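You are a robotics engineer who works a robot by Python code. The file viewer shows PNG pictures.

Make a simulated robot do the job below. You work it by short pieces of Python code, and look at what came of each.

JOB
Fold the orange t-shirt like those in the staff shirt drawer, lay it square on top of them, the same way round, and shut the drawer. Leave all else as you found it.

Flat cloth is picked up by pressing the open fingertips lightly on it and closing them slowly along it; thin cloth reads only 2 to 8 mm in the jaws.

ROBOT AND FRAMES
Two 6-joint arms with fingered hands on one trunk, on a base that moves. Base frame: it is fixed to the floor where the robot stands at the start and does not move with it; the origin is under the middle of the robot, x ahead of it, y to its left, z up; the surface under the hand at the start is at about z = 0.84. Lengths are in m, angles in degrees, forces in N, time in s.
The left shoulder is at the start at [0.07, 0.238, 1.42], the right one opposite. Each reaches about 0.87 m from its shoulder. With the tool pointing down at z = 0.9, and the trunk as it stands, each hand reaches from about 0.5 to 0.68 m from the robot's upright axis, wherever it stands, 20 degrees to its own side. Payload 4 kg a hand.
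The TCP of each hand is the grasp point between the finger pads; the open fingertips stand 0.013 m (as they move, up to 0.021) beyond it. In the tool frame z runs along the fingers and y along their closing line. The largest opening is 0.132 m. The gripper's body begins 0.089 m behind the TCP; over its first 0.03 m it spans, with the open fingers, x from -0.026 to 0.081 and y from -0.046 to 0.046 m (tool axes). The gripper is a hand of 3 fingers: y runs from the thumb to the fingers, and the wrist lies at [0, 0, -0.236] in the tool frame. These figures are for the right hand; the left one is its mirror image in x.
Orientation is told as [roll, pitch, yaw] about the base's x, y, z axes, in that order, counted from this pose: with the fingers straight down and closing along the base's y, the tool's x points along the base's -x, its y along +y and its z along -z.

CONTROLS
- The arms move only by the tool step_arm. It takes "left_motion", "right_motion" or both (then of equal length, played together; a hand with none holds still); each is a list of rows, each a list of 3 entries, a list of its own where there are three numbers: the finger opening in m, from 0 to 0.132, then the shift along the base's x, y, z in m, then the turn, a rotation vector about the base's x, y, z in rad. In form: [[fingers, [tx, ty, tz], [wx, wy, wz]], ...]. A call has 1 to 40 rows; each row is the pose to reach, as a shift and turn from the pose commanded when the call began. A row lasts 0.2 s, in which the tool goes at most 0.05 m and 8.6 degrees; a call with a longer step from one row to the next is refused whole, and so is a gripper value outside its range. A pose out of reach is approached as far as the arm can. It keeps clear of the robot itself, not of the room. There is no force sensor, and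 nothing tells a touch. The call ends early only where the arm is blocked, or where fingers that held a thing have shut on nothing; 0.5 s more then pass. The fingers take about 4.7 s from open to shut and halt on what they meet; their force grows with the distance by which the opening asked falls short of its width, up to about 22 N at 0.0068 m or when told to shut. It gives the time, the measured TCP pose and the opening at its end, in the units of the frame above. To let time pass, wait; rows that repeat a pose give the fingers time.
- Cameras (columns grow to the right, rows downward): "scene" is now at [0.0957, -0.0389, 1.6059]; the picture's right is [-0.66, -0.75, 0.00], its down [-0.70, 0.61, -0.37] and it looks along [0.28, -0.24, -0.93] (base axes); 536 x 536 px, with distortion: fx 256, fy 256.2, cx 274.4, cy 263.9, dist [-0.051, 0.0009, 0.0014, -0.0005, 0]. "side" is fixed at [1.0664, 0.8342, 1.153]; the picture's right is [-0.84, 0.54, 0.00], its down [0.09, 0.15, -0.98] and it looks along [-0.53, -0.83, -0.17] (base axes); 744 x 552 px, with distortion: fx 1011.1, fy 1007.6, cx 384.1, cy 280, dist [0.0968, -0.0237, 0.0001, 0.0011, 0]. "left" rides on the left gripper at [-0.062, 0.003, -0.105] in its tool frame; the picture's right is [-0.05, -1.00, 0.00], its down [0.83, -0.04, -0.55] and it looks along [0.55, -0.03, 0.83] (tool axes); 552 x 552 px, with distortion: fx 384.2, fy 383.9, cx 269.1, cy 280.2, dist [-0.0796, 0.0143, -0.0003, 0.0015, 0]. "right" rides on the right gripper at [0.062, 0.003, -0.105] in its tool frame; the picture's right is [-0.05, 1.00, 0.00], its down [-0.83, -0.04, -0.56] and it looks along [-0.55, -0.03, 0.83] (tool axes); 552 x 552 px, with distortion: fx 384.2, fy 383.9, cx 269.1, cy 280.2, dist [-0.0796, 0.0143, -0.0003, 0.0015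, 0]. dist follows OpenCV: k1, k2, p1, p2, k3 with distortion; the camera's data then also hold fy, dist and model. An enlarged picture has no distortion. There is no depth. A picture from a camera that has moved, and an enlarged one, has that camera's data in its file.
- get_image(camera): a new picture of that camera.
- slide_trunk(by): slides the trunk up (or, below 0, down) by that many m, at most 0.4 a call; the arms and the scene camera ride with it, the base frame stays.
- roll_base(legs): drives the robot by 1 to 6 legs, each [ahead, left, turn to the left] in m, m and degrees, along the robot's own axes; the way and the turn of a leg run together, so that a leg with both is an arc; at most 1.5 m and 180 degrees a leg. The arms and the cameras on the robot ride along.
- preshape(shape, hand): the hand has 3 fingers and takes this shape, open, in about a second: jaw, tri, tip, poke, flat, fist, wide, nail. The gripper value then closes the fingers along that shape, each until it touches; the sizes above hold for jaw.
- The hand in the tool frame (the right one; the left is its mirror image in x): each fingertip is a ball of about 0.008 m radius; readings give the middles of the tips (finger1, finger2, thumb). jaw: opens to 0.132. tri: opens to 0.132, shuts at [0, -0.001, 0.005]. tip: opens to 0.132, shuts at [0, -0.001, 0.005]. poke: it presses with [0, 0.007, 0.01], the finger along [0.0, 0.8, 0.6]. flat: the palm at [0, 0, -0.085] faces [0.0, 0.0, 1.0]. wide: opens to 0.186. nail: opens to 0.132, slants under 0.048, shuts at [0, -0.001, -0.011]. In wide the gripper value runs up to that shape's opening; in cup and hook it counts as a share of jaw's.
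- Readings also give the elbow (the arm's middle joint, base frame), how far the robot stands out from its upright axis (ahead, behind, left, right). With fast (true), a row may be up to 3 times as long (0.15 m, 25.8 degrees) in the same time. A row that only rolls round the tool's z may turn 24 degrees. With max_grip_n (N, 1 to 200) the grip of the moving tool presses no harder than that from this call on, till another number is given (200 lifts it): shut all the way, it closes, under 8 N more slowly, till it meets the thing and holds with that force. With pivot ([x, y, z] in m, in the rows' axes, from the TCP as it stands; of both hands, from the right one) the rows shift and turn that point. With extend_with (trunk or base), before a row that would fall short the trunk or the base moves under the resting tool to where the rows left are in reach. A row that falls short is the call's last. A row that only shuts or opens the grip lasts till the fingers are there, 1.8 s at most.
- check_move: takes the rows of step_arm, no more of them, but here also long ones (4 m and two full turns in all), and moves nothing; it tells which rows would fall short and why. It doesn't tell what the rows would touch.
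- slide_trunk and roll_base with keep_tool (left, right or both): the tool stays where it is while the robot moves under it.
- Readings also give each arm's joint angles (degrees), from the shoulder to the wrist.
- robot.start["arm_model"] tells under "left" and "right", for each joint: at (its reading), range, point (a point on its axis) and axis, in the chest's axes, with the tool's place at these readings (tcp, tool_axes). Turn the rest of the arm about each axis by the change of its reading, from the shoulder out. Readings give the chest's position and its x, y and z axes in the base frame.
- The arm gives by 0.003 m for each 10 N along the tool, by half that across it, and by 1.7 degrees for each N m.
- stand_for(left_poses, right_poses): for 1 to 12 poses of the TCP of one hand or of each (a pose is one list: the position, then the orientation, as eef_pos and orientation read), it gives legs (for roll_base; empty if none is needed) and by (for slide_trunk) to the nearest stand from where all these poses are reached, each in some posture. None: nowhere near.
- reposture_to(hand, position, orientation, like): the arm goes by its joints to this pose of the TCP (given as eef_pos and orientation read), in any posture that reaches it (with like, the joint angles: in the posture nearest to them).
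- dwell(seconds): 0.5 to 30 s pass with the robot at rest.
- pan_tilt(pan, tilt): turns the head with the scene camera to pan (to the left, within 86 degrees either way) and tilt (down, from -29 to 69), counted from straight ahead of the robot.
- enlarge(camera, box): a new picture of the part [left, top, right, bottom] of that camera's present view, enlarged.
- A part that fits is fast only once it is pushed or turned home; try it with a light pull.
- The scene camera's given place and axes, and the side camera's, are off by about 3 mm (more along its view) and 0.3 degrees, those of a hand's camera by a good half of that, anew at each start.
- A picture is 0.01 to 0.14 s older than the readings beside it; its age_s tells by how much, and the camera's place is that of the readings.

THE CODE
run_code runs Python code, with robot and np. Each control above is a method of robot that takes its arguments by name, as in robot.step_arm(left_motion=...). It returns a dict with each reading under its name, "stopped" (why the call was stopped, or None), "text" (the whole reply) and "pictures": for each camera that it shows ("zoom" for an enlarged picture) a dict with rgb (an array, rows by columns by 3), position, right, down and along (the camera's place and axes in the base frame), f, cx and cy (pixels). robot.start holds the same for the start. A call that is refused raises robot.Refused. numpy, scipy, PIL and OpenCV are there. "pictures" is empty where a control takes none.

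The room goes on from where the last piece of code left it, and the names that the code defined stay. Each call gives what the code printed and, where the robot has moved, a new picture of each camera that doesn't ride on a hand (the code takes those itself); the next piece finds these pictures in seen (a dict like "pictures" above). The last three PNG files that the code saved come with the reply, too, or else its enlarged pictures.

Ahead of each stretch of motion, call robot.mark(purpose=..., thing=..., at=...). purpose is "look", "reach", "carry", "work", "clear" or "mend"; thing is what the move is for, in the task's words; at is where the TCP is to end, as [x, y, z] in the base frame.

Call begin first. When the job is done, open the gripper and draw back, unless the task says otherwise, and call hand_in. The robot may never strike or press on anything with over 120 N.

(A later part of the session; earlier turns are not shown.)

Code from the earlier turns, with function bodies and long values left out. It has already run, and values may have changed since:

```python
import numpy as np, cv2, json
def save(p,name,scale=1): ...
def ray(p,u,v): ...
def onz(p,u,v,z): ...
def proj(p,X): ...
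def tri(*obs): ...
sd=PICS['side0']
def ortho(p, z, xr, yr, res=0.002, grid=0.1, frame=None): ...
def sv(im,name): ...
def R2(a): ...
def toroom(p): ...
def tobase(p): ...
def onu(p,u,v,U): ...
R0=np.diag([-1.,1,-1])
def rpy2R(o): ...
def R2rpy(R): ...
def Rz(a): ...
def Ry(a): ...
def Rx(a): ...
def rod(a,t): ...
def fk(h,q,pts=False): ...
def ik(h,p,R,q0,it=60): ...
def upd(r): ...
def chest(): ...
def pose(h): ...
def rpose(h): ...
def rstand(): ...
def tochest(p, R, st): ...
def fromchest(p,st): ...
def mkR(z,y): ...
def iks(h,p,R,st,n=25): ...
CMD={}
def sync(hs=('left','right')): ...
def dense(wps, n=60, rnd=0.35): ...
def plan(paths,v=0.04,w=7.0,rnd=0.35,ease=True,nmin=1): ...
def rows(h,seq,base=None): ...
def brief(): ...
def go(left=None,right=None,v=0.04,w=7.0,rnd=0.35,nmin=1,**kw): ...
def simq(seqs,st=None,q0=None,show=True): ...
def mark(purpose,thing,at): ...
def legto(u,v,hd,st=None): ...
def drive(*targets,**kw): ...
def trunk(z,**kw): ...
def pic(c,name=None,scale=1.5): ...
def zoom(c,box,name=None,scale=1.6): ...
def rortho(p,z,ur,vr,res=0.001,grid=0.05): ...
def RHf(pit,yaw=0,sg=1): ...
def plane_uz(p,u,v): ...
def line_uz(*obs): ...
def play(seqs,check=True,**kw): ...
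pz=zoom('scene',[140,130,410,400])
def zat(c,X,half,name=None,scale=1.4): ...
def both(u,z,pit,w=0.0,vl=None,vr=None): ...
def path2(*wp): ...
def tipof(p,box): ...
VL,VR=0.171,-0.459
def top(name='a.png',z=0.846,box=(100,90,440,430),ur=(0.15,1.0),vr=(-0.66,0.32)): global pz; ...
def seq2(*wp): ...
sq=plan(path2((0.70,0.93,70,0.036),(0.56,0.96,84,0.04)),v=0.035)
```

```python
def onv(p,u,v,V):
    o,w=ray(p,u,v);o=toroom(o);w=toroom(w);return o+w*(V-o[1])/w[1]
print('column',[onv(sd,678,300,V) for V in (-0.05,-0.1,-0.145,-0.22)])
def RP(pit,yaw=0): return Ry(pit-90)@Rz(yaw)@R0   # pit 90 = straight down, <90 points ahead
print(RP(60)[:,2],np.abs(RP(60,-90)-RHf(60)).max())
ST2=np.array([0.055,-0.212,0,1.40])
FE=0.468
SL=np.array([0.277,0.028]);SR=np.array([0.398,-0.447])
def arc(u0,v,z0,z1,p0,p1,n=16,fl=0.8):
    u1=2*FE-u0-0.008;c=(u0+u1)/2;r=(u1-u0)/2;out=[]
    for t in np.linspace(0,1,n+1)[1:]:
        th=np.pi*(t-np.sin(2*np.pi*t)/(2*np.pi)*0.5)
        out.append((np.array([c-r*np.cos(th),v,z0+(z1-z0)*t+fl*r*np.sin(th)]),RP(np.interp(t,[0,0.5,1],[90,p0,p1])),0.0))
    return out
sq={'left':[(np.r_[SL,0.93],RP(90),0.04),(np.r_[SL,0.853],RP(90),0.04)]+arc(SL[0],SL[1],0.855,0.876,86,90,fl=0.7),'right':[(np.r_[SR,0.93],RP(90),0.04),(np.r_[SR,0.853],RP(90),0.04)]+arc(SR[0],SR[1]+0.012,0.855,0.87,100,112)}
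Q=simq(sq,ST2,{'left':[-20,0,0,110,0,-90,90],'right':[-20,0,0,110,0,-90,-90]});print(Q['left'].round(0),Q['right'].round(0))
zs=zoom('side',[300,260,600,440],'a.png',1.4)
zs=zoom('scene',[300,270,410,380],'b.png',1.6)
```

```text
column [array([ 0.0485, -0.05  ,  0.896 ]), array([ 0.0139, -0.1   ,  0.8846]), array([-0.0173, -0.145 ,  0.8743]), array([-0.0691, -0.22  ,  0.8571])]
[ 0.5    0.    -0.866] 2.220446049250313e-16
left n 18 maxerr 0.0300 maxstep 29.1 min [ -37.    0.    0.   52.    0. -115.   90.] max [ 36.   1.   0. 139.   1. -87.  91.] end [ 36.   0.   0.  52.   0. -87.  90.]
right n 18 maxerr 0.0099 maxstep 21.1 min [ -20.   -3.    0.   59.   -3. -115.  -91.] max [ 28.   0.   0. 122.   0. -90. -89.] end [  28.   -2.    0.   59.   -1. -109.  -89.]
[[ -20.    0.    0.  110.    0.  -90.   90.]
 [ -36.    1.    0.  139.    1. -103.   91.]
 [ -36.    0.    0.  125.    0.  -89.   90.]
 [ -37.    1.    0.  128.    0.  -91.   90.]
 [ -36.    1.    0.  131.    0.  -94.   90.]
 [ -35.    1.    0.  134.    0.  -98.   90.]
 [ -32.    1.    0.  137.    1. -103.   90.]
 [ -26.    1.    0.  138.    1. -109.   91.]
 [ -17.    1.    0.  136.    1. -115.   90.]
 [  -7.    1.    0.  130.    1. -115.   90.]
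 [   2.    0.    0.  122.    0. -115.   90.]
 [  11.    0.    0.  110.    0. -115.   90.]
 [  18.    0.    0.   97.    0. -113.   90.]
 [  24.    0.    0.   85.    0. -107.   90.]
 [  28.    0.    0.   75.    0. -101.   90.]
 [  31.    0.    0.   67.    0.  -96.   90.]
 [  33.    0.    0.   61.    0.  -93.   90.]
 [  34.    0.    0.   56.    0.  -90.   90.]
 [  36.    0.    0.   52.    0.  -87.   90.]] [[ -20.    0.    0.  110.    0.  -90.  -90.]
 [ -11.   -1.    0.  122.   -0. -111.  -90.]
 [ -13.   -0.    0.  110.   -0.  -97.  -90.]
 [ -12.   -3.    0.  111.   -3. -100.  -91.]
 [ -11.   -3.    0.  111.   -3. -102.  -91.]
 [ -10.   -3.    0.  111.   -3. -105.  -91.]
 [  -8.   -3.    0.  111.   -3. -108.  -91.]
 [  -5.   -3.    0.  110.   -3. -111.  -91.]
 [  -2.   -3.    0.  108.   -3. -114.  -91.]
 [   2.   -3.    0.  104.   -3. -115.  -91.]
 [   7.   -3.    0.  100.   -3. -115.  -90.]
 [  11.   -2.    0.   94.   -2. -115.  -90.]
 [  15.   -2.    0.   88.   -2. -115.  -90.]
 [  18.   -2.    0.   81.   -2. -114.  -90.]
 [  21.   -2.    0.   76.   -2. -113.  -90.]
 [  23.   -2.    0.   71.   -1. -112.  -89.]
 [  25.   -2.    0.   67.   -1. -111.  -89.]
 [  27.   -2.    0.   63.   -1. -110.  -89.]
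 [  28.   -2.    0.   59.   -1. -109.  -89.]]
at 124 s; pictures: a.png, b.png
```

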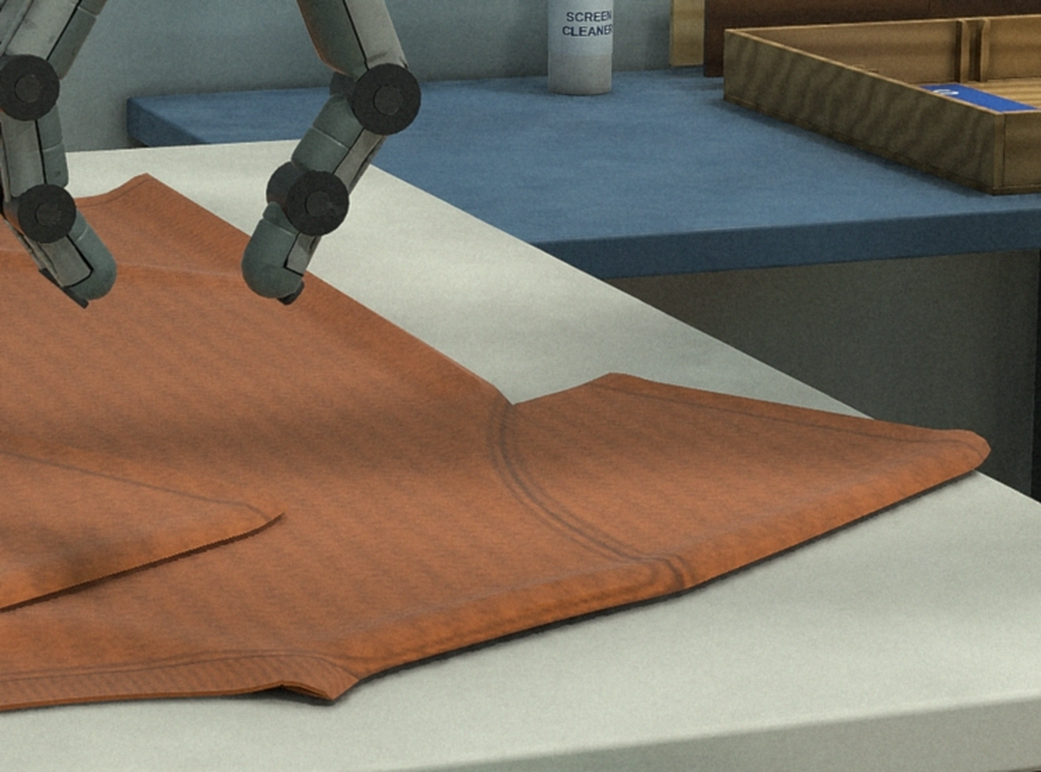

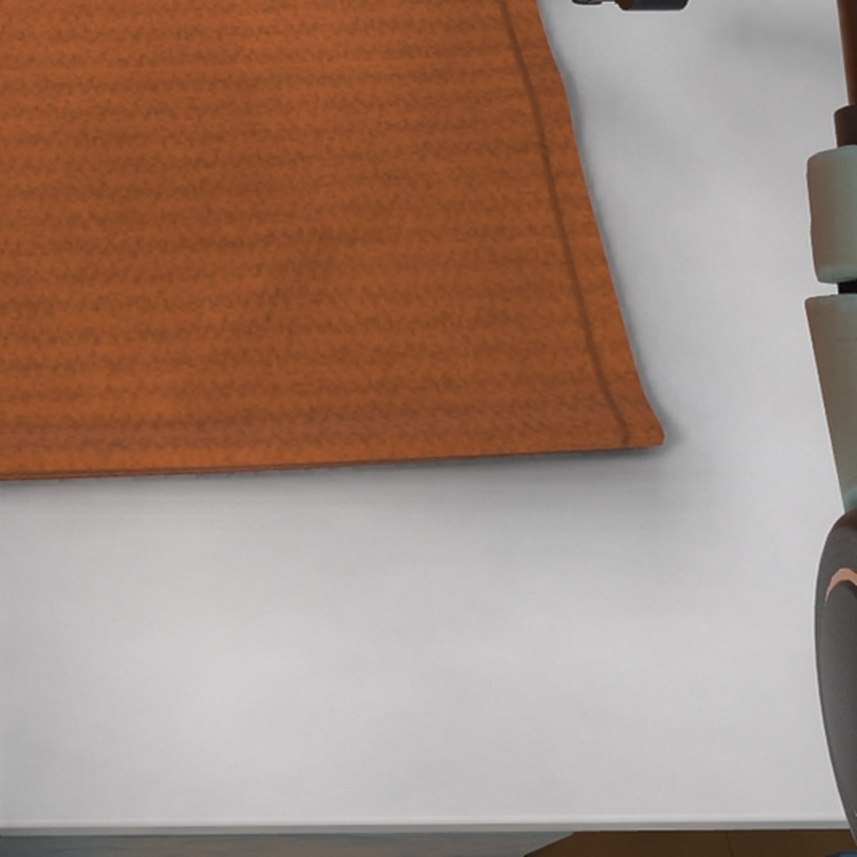

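```python
def asif(seqs,st):
    cur=rstand();Rc=Rz(cur[2]);out={}
    for h,s in seqs.items():
        out[h]=[]
        for p,R,w in s:
            pc,Rr=tochest(p,R,st);out[h].append((fromchest(pc,cur),Rc@Rr,w))
    return out
def chk(seqs,st=None):
    if st is not None: seqs=asif(seqs,st)
    t=robot.check_move(**{h+'_motion':rows(h,s) for h,s in seqs.items()})['text']
    print('\n'.join(l for l in t.split('\n') if 'fingertips' not in l))
ST2=np.array([0.06,-0.215,0,1.44])
SR=np.array([0.395,-0.447])
sq={'left':[(np.r_[SL,0.93],RP(90),0.04),(np.r_[SL,0.853],RP(90),0.04)]+arc(SL[0],SL[1],0.855,0.876,81,83,fl=0.7),'right':[(np.r_[SR,0.93],RP(90),0.04),(np.r_[SR,0.853],RP(90),0.04)]+arc(SR[0],SR[1]+0.012,0.855,0.87,99,113)}
Q=simq(sq,ST2,{'left':[-20,0,0,110,0,-90,90],'right':[-20,0,0,110,0,-90,-90]})
chk(sq,ST2)
```

```text
left n 18 maxerr 0.0000 maxstep 22.6 min [ -38.    0.    0.   55.    0. -107.   90.] max [ 29.   2.   0. 133.   2. -77.  91.] end [ 29.   0.   0.  55.   0. -77.  90.]
right n 18 maxerr 0.0000 maxstep 14.0 min [ -20.   -4.    0.   47.   -4. -110.  -91.] max [ 31.   0.   0. 118.   0. -89. -89.] end [  31.   -2.    0.   47.   -1. -101.  -89.]
every row is in reach
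at 124 s; pictures: scene, side
```

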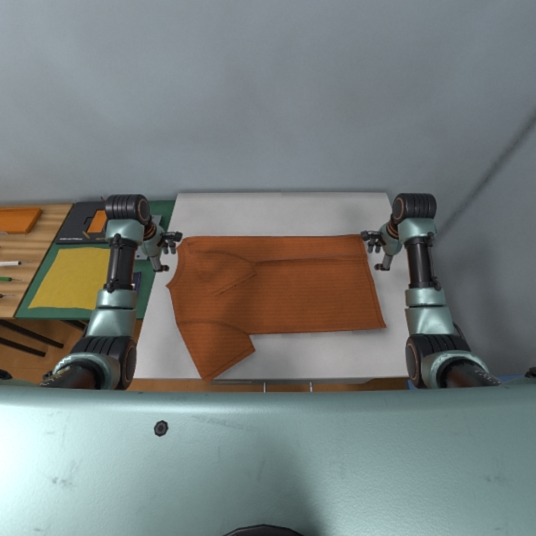

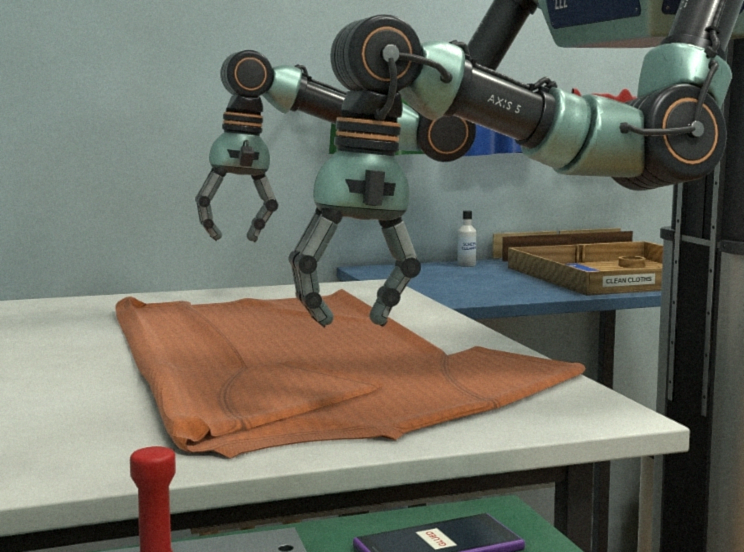

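```python
mark('reach','orange t-shirt',np.r_[SR,0.9])
drive(tuple(ST2[:3]));trunk(1.44)
sq=plan({'left':[(np.r_[SL+[0.03,0.01],0.935],RP(90,-8),0.04),(np.r_[SL,0.895],RP(90),0.04)],'right':[(np.r_[SR+[0.02,0],0.935],RP(90,-8),0.04),(np.r_[SR,0.895],RP(90),0.04)]},w=7.5);simq(sq)
play(sq);brief()
pl=pic('left','b.png');pr=pic('right','c.png')
def marks(p,pts,name,scale=1.5):
    im=cv2.resize(p['rgb'],None,fx=scale,fy=scale,interpolation=cv2.INTER_CUBIC)
    for X in pts:
        u,v,_=proj(p,tobase(X))[0];cv2.circle(im,(int((u+.5)*scale),int((v+.5)*scale)),5,(0,255,255),1)
    sv(im,name)
def tips(P,R,w): return [np.array(P)+R@np.array(t) for t in ([0.012,w/2+0.008,0.01],[-0.012,w/2+0.008,0.01],[0,-w/2-0.008,0.01])]
marks(pl,tips(np.r_[SL,0.856],RP(90),0.04),'b.png');marks(pr,tips(np.r_[SR,0.856],RP(90),0.04),'c.png')
```

```text
left n 15 maxerr 0.0000 maxstep 8.0 min [ -36.    1.    0.   89.    1. -107.    0.] max [ 20.  13.   0. 129.  12. -89.  90.] end [-36.   1.   0. 126.   1. -89.  90.]
right n 15 maxerr 0.0000 maxstep 7.6 min [ -15.   -0.    0.   89.   -0. -106.  -90.] max [ 21.  12.   0. 114.  12. -97.  -0.] end [-15.  -0.   0. 112.  -0. -97. -90.]
left [0.2769 0.0273 0.8962] rpy [ 0.1  0.1 -0.1] w 0.0383 err [-0.0001 -0.0007  0.0012] q [-36.8, 0.5, 0.0, 126.3, 0.3, -89.5, 89.8]
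right [ 0.3936 -0.447   0.8961] rpy [-0.   0.1  0. ] w 0.0385 err [-0.0014 -0.      0.0011] q [-15.4, -0.5, 0.0, 112.5, -0.5, -97.2, -89.8]
stand [ 0.0584 -0.2153  0.6     1.4402] t 130.6 stopped None
at 131 s; pictures: scene, side, b.png, c.png
```

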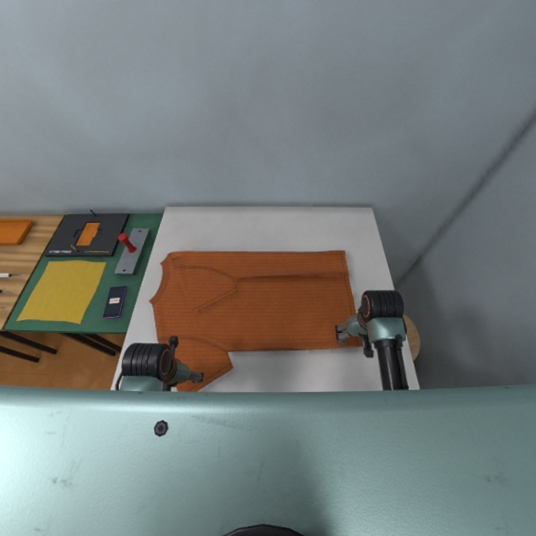

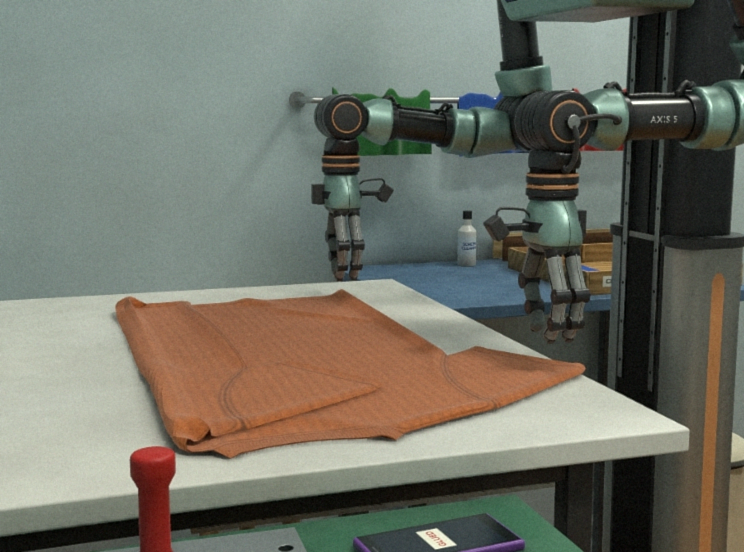

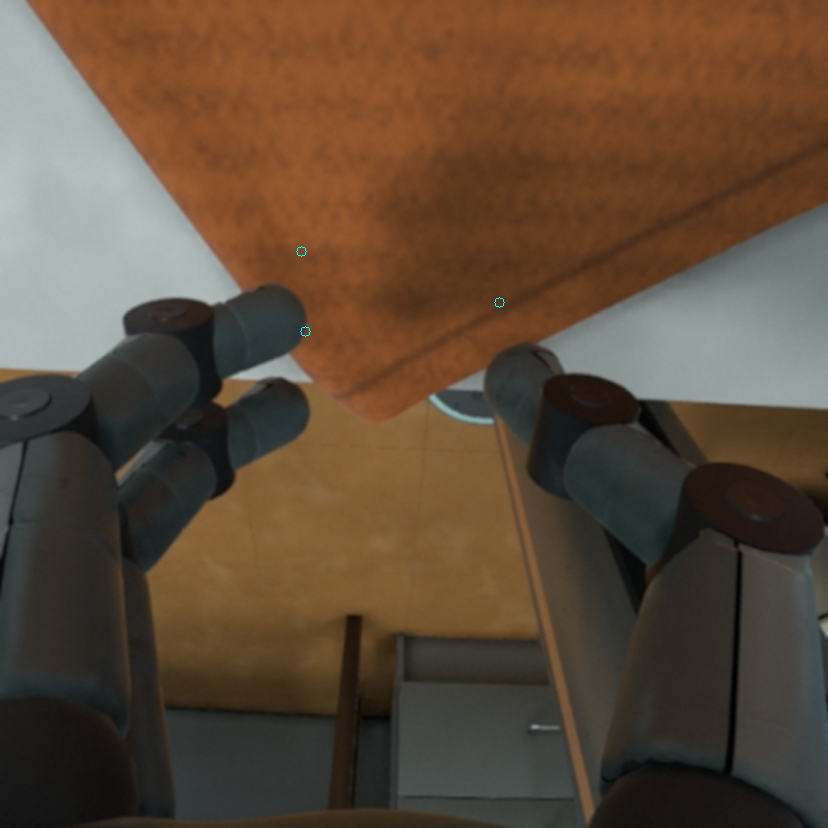

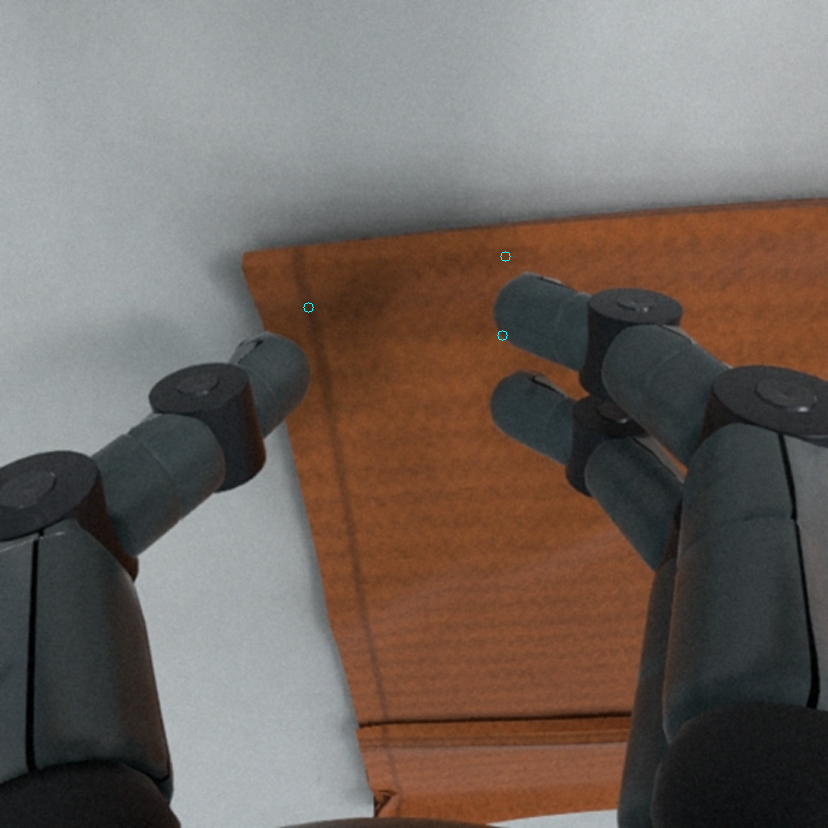

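```python
SL=np.array([0.278,0.025])
def pinch(spec,zc=0.8515,w0=0.04):
    # spec: h -> (xy,R,shift xy during closing)
    sq={}
    for h,(xy,R,sh) in spec.items():
        z=zc[h] if isinstance(zc,dict) else zc
        p0=CMD[h][0];P=np.r_[xy,z];s=[]
        for f in (0.3,0.62,0.85,0.95,1.0):
            q=p0+(P-p0)*f;q[:2]=p0[:2]+(P-p0)[:2]*min(1,f*1.6);s.append((q,R,w0))
        ws=list(np.arange(w0-0.004,0.0125,-0.004))
        for i,w in enumerate(ws): s.append((P+np.r_[np.array(sh)*(i+1)/len(ws),0],R,w))
        s.append((s[-1][0],R,0.0));sq[h]=s
    return sq
mark('work','orange t-shirt',np.r_[SR,0.853])
play(pinch({'left':(SL,RP(90),(0,0)),'right':(SR,RP(90),(0,0.009))}));brief()
pl=pic('left','b.png');pr=pic('right','c.png')
```

```text
left [0.2779 0.0247 0.8538] rpy [ 0.1  0.  -0.1] w 0.0081 err [-0.0001 -0.0003  0.0023] q [-35.3, -0.4, 0.0, 117.7, -0.5, -82.4, 89.3]
right [ 0.3933 -0.4375  0.8539] rpy [0. 0. 0.] w 0.0081 err [-0.0017  0.0005  0.0024] q [-15.2, -2.4, 0.0, 104.6, -2.3, -89.4, -90.2]
stand [ 0.0584 -0.2153  0.6     1.4402] t 134.0 stopped None
at 135 s; pictures: scene, side, b.png, c.png
```

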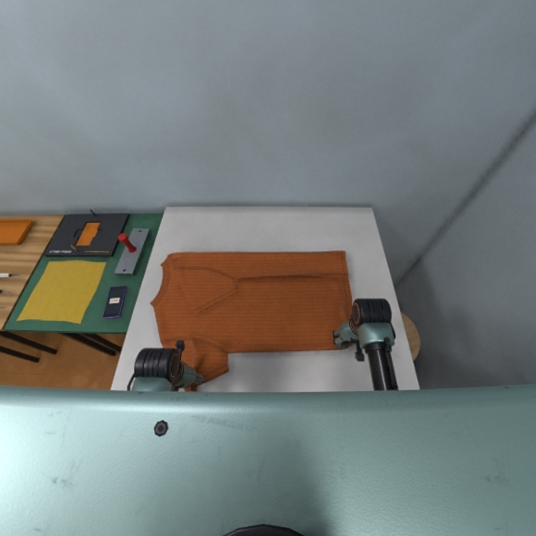

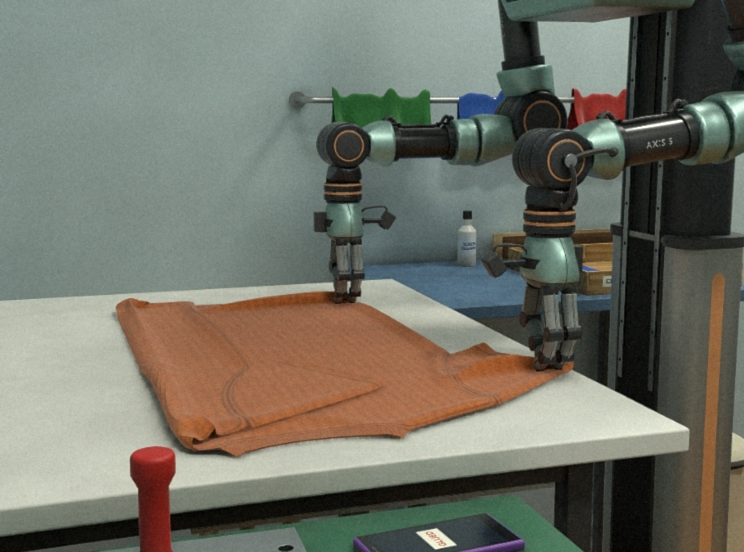

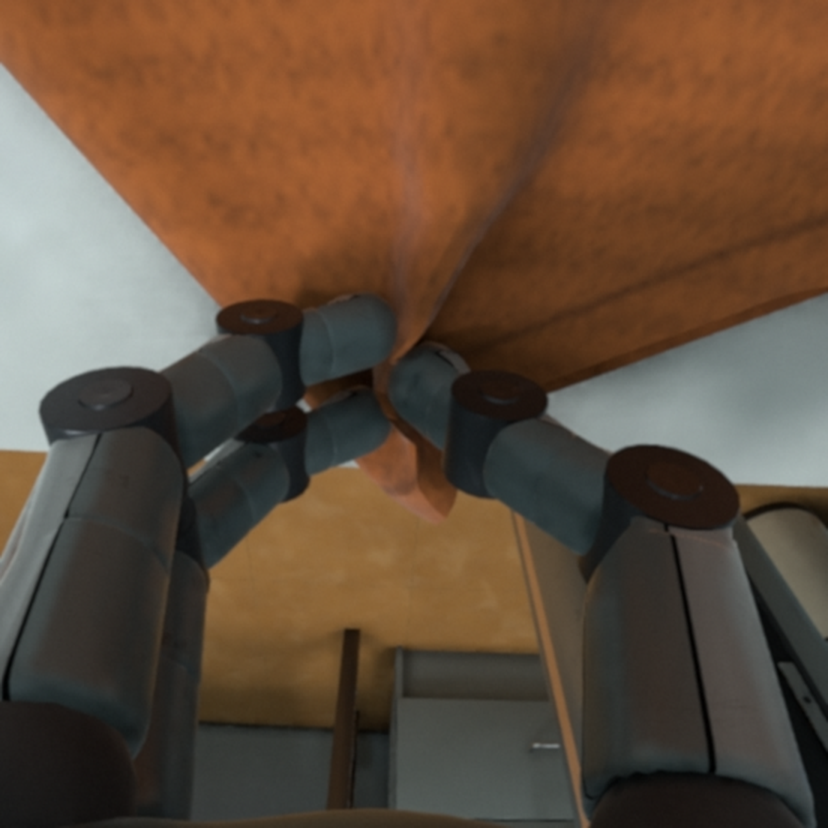

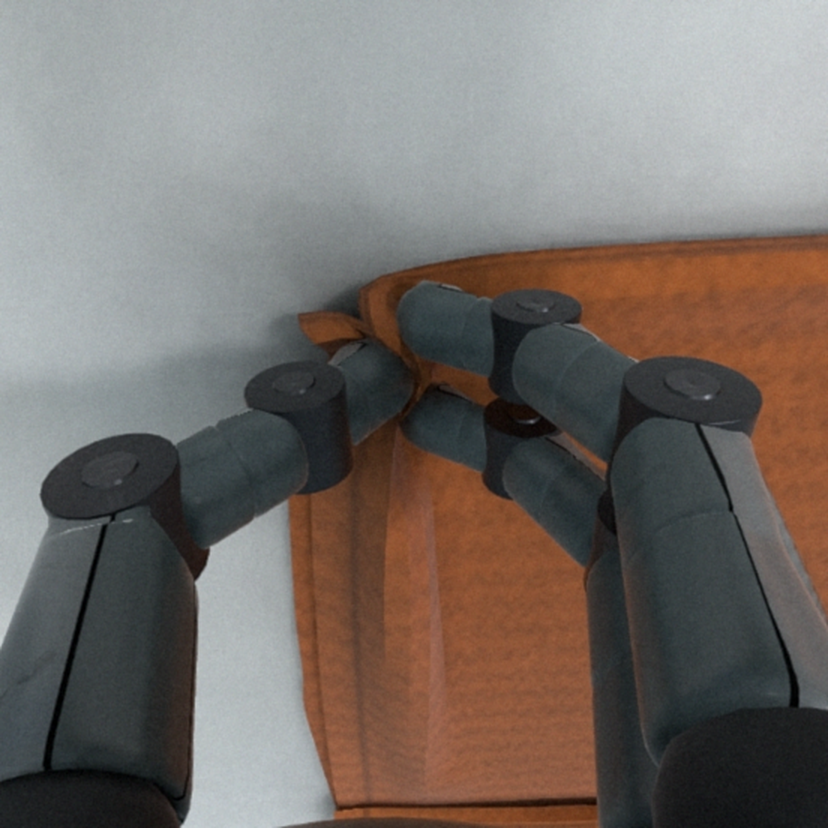

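```python
sync()
aL=arc(0.278,0.027,0.856,0.88,81,83,n=22,fl=0.7);aR=arc(0.394,-0.441,0.856,0.872,99,113,n=22,fl=0.9)
sq={'left':aL,'right':aR};simq(sq)
print(max(np.linalg.norm(a[0]-b[0]) for a,b in zip(aL[1:],aL[:-1])))
mark('work','orange t-shirt',aR[-1][0])
play({h:s[:15] for h,s in sq.items()});brief()
top();pl=pic('left','b.png');pr=pic('right','c.png')
```

```text
left n 22 maxerr 0.0000 maxstep 8.6 min [ -37.   -0.    0.   55.   -0. -107.   89.] max [ 29.   1.   0. 133.   0. -77.  90.] end [ 29.  -0.   0.  55.  -0. -77.  90.]
right n 22 maxerr 0.0000 maxstep 5.2 min [ -15.   -2.    0.   47.   -2. -111.  -90.] max [ 31.  -1.   0. 107.  -0. -89. -89.] end [  31.   -1.    0.   47.   -0. -101.  -89.]
0.039568184747565696
left [0.5979 0.027  0.9619] rpy [ 0.2 -8.2 -0.1] w 0.0057 err [ 0.0006  0.     -0.0013] q [16.5, -0.2, 0.0, 89.1, -0.3, -97.2, 89.5]
right [ 0.5152 -0.4415  0.9097] rpy [-0.  14.   0.1] w 0.0075 err [ 0.001  -0.0005 -0.0012] q [16.5, -0.9, 0.0, 78.7, -0.7, -109.1, -89.5]
stand [ 0.0584 -0.2154  0.6     1.4402] t 139.6 stopped None
at 141 s; pictures: scene, side, a.png, b.png, c.png
```

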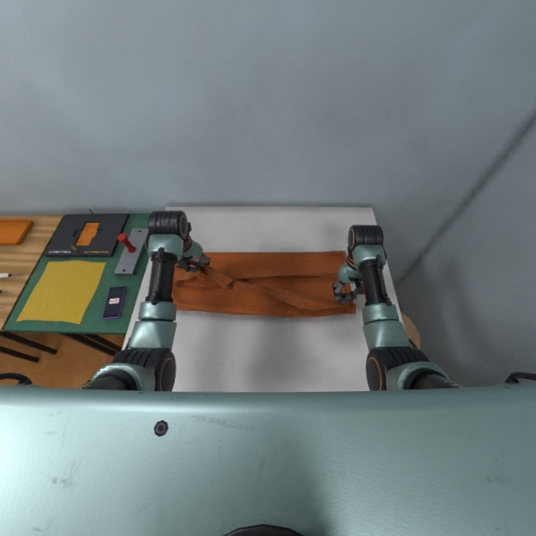

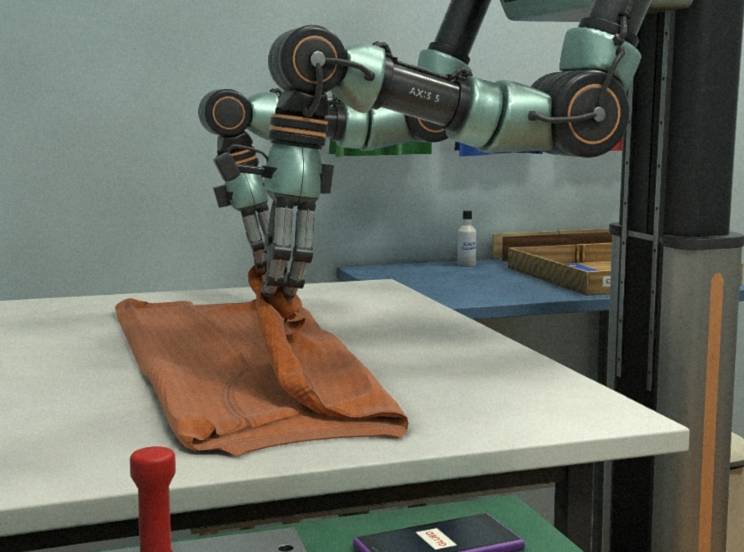

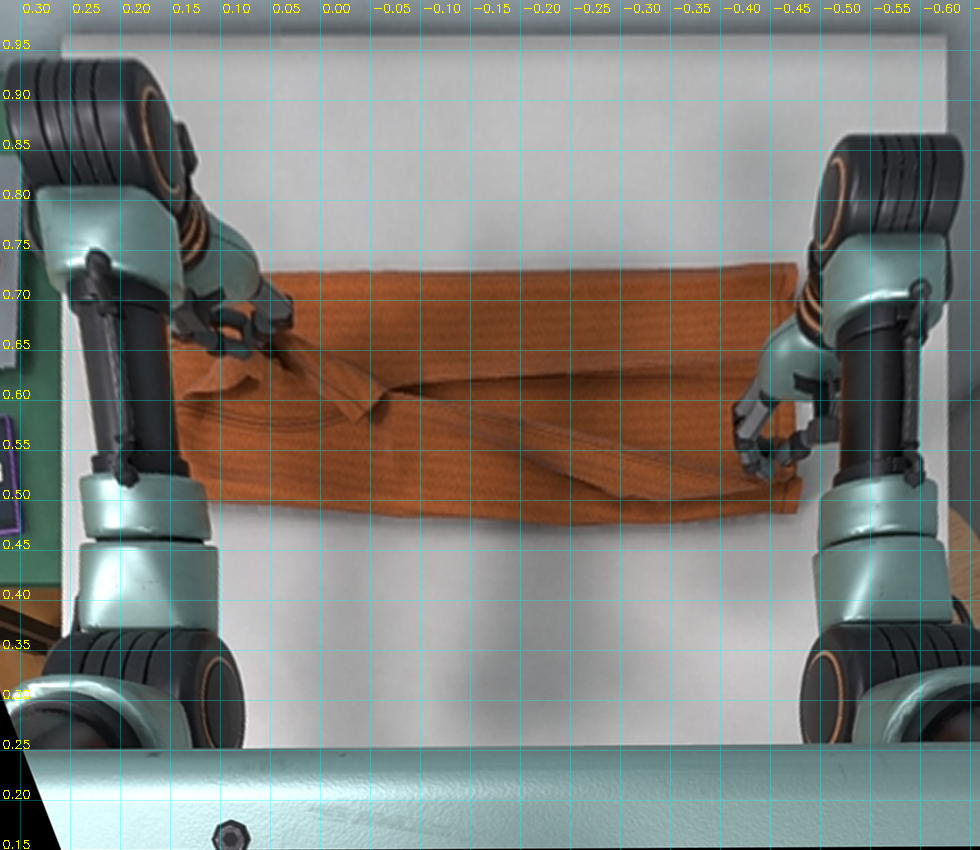

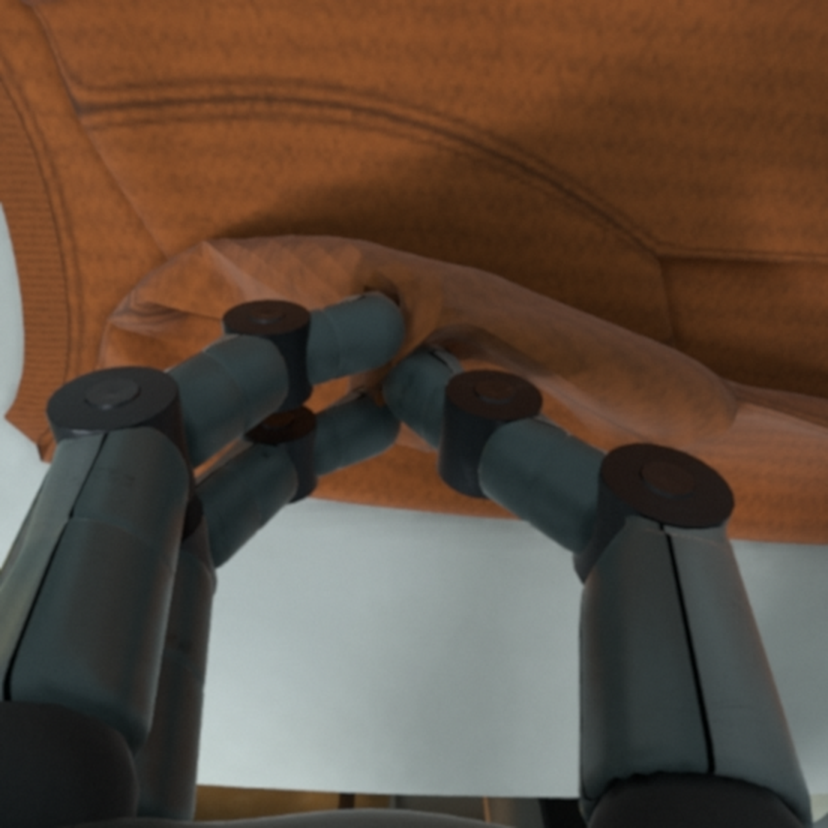

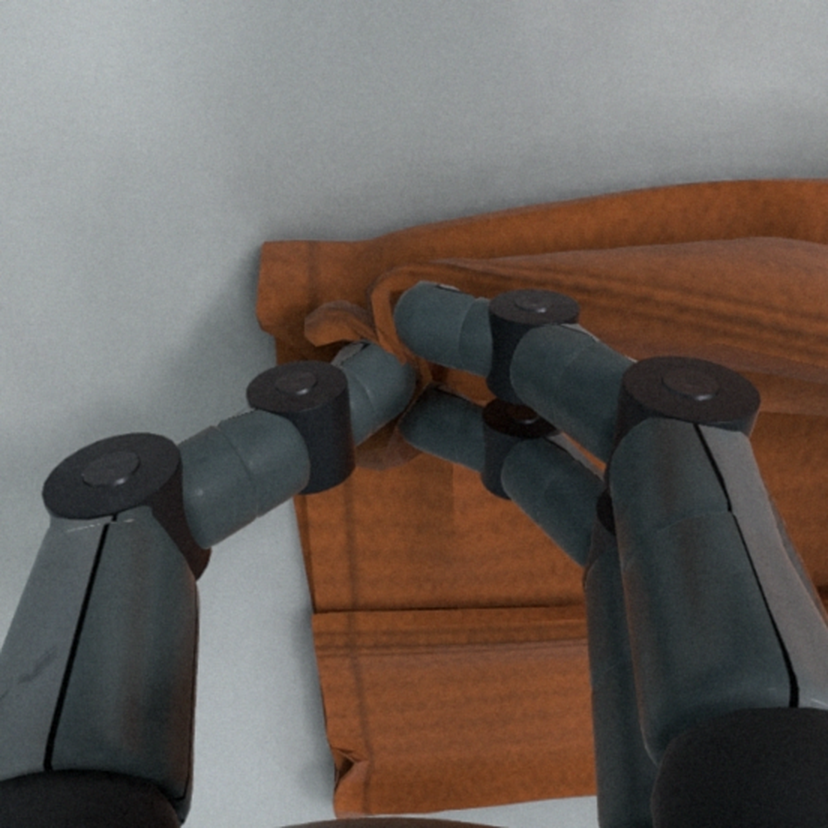

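```python
mark('mend','orange t-shirt',[0.445,0.03,0.965])
sq=plan({'left':[([0.52,0.028,0.985],RP(82),0),([0.445,0.03,0.965],RP(84),0)],'right':[([0.51,-0.441,0.905],RP(104),0),([0.50,-0.441,0.90],RP(104),0)]},v=0.025);simq(sq)
play(sq);brief()
top();pl=pic('left','b.png');zs=zoom('side',[160,220,500,470],'c.png',1.4)
```

```text
left n 8 maxerr 0.0000 maxstep 5.9 min [  -8.   -0.    0.   89.   -0. -105.   89.] max [ 16.   1.   0. 118.   1. -97.  90.] end [  -8.    1.    0.  118.    1. -104.   90.]
right n 8 maxerr 0.0000 maxstep 1.0 min [  14.   -1.    0.   78.   -1. -109.  -90.] max [  17.   -1.    0.   80.   -1. -108.  -89.] end [  14.   -1.    0.   80.   -1. -108.  -89.]
left [0.4451 0.0296 0.9637] rpy [ 0.2 -5.8 -0. ] w 0.0057 err [ 0.0001 -0.0004 -0.0013] q [-8.3, 0.7, 0.0, 118.5, 0.5, -104.3, 89.9]
right [ 0.5011 -0.441   0.8987] rpy [-0.  14.   0.1] w 0.0073 err [ 0.0011 -0.     -0.0013] q [14.1, -1.0, 0.0, 80.0, -0.8, -107.9, -89.5]
stand [ 0.0584 -0.2153  0.6     1.4402] t 142.6 stopped None
at 144 s; pictures: scene, side, a.png, b.png, c.png
```

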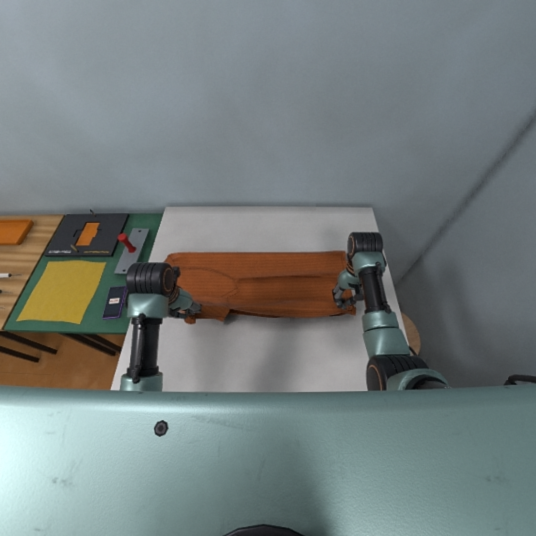

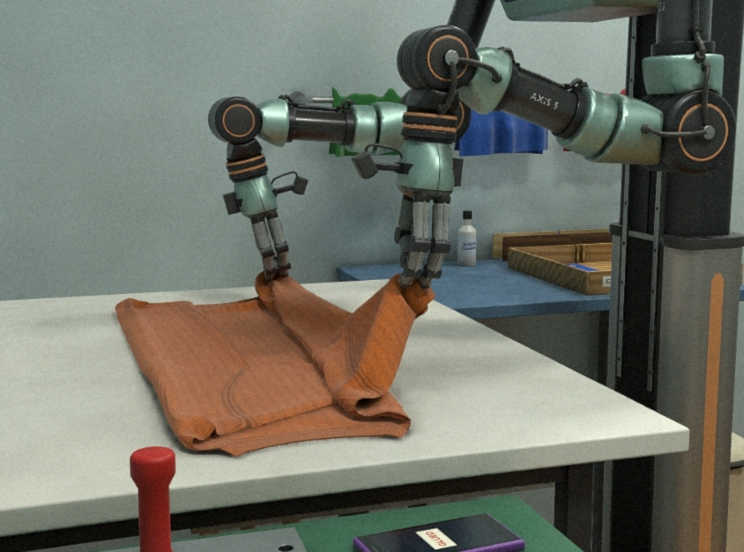

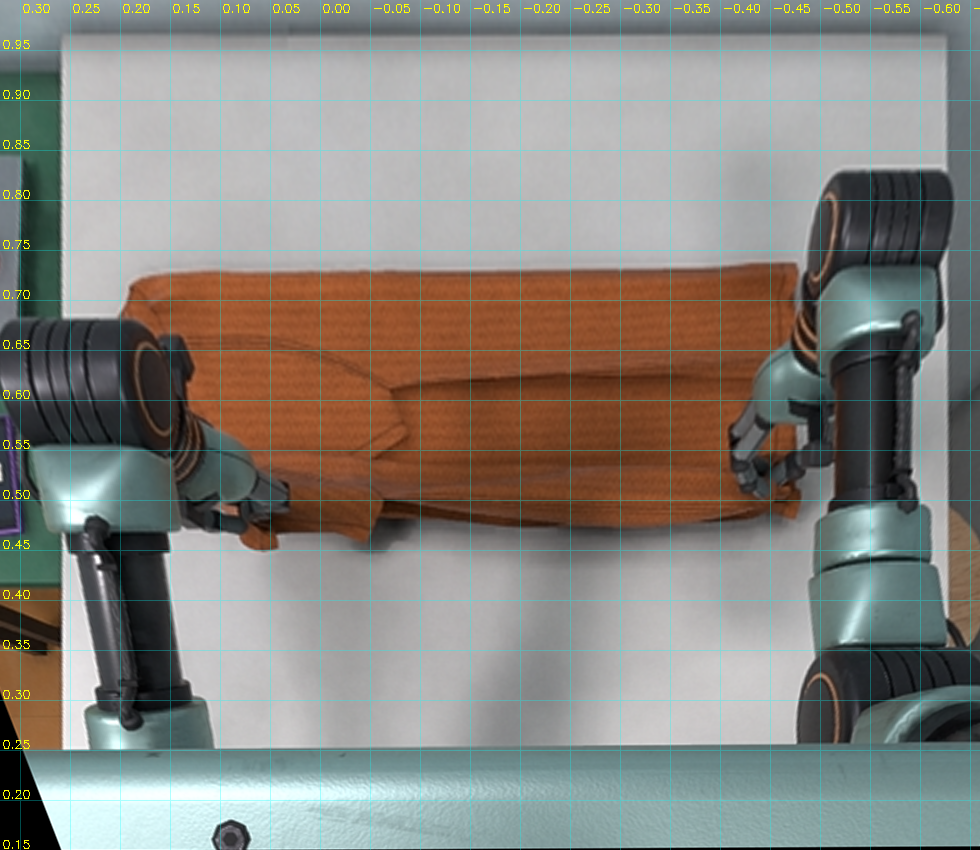

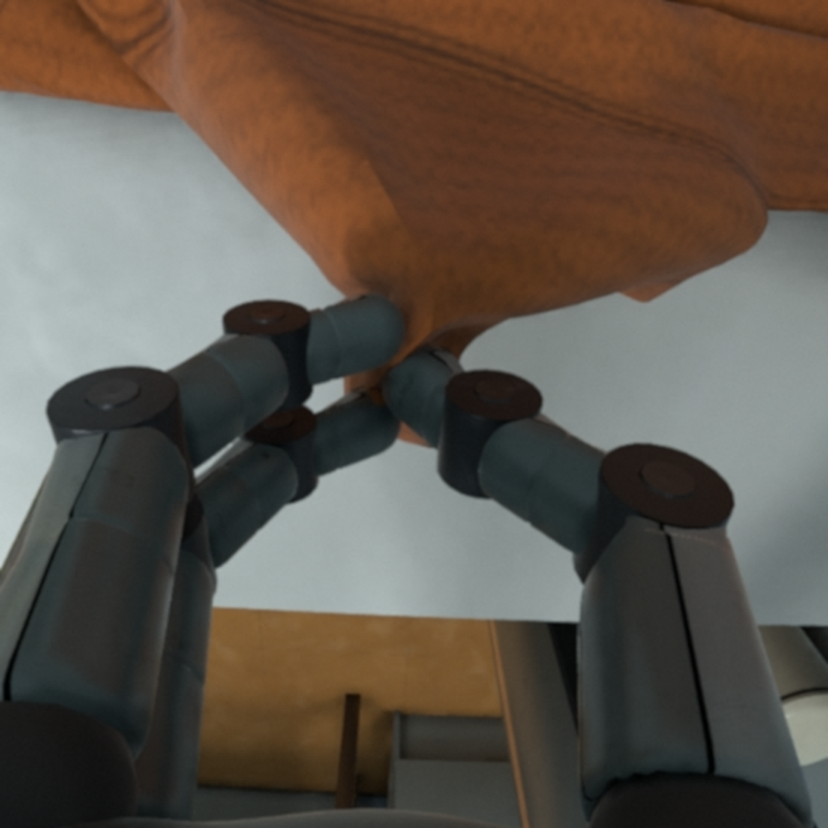

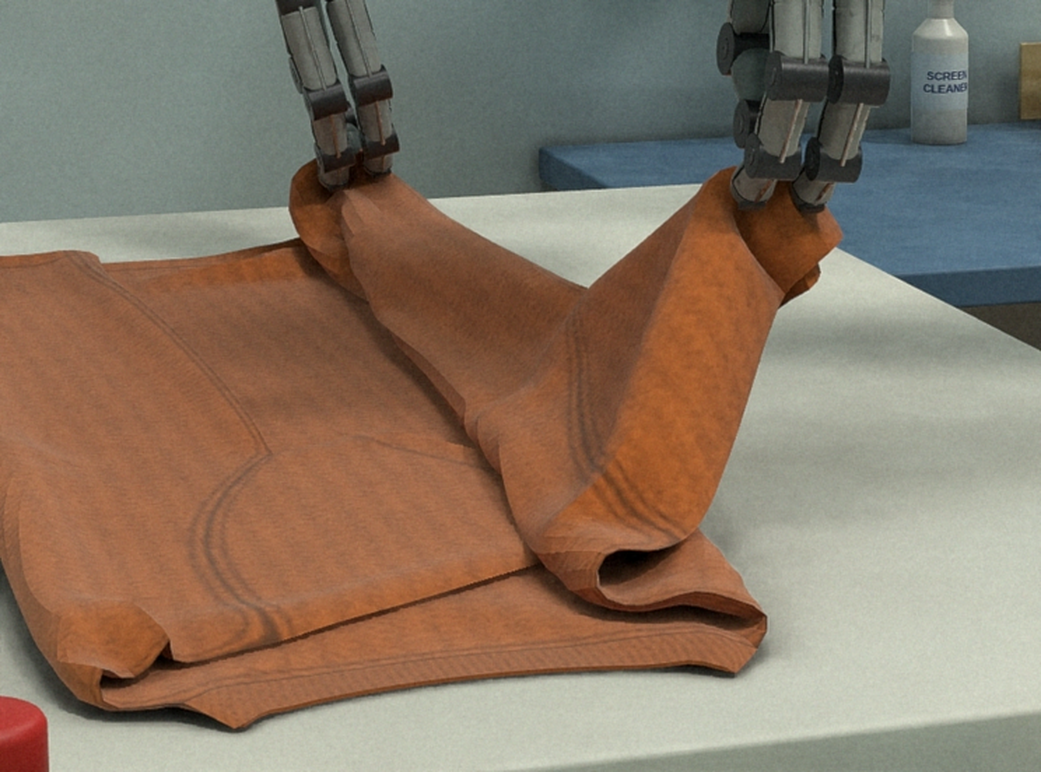

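```python
mark('mend','orange t-shirt',[0.32,0.035,0.91])
sq=plan({'left':[([0.37,0.035,0.945],RP(86),0),([0.315,0.035,0.905],RP(88),0)],'right':[([0.46,-0.443,0.895],RP(100),0),([0.425,-0.443,0.885],RP(96),0)]},v=0.025);simq(sq)
play(sq);brief()
top();pr=pic('right','b.png');zs=zoom('side',[200,220,600,500],'c.png',1.4)
```

```text
left n 8 maxerr 0.0000 maxstep 3.8 min [ -31.    1.    0.  118.    0. -104.   90.] max [ -8.   3.   0. 125.   3. -92.  91.] end [-31.   3.   0. 124.   3. -92.  91.]
right n 8 maxerr 0.0000 maxstep 3.6 min [  -5.   -1.    0.   80.   -1. -108.  -90.] max [  14.   -1.    0.  101.   -1. -102.  -89.] end [  -5.   -1.    0.  101.   -1. -102.  -90.]
left [0.3151 0.0349 0.9037] rpy [ 0.2 -1.9  0. ] w 0.0057 err [ 0.0001 -0.0001 -0.0013] q [-31.1, 2.9, 0.0, 124.7, 2.2, -91.5, 91.2]
right [ 0.4256 -0.4432  0.8839] rpy [0.1 6.2 0.1] w 0.0073 err [ 0.0006 -0.0002 -0.0011] q [-5.3, -1.0, 0.0, 100.8, -0.9, -101.7, -89.8]
stand [ 0.0584 -0.2153  0.6     1.4402] t 145.6 stopped None
at 146 s; pictures: scene, side, a.png, b.png, c.png
```

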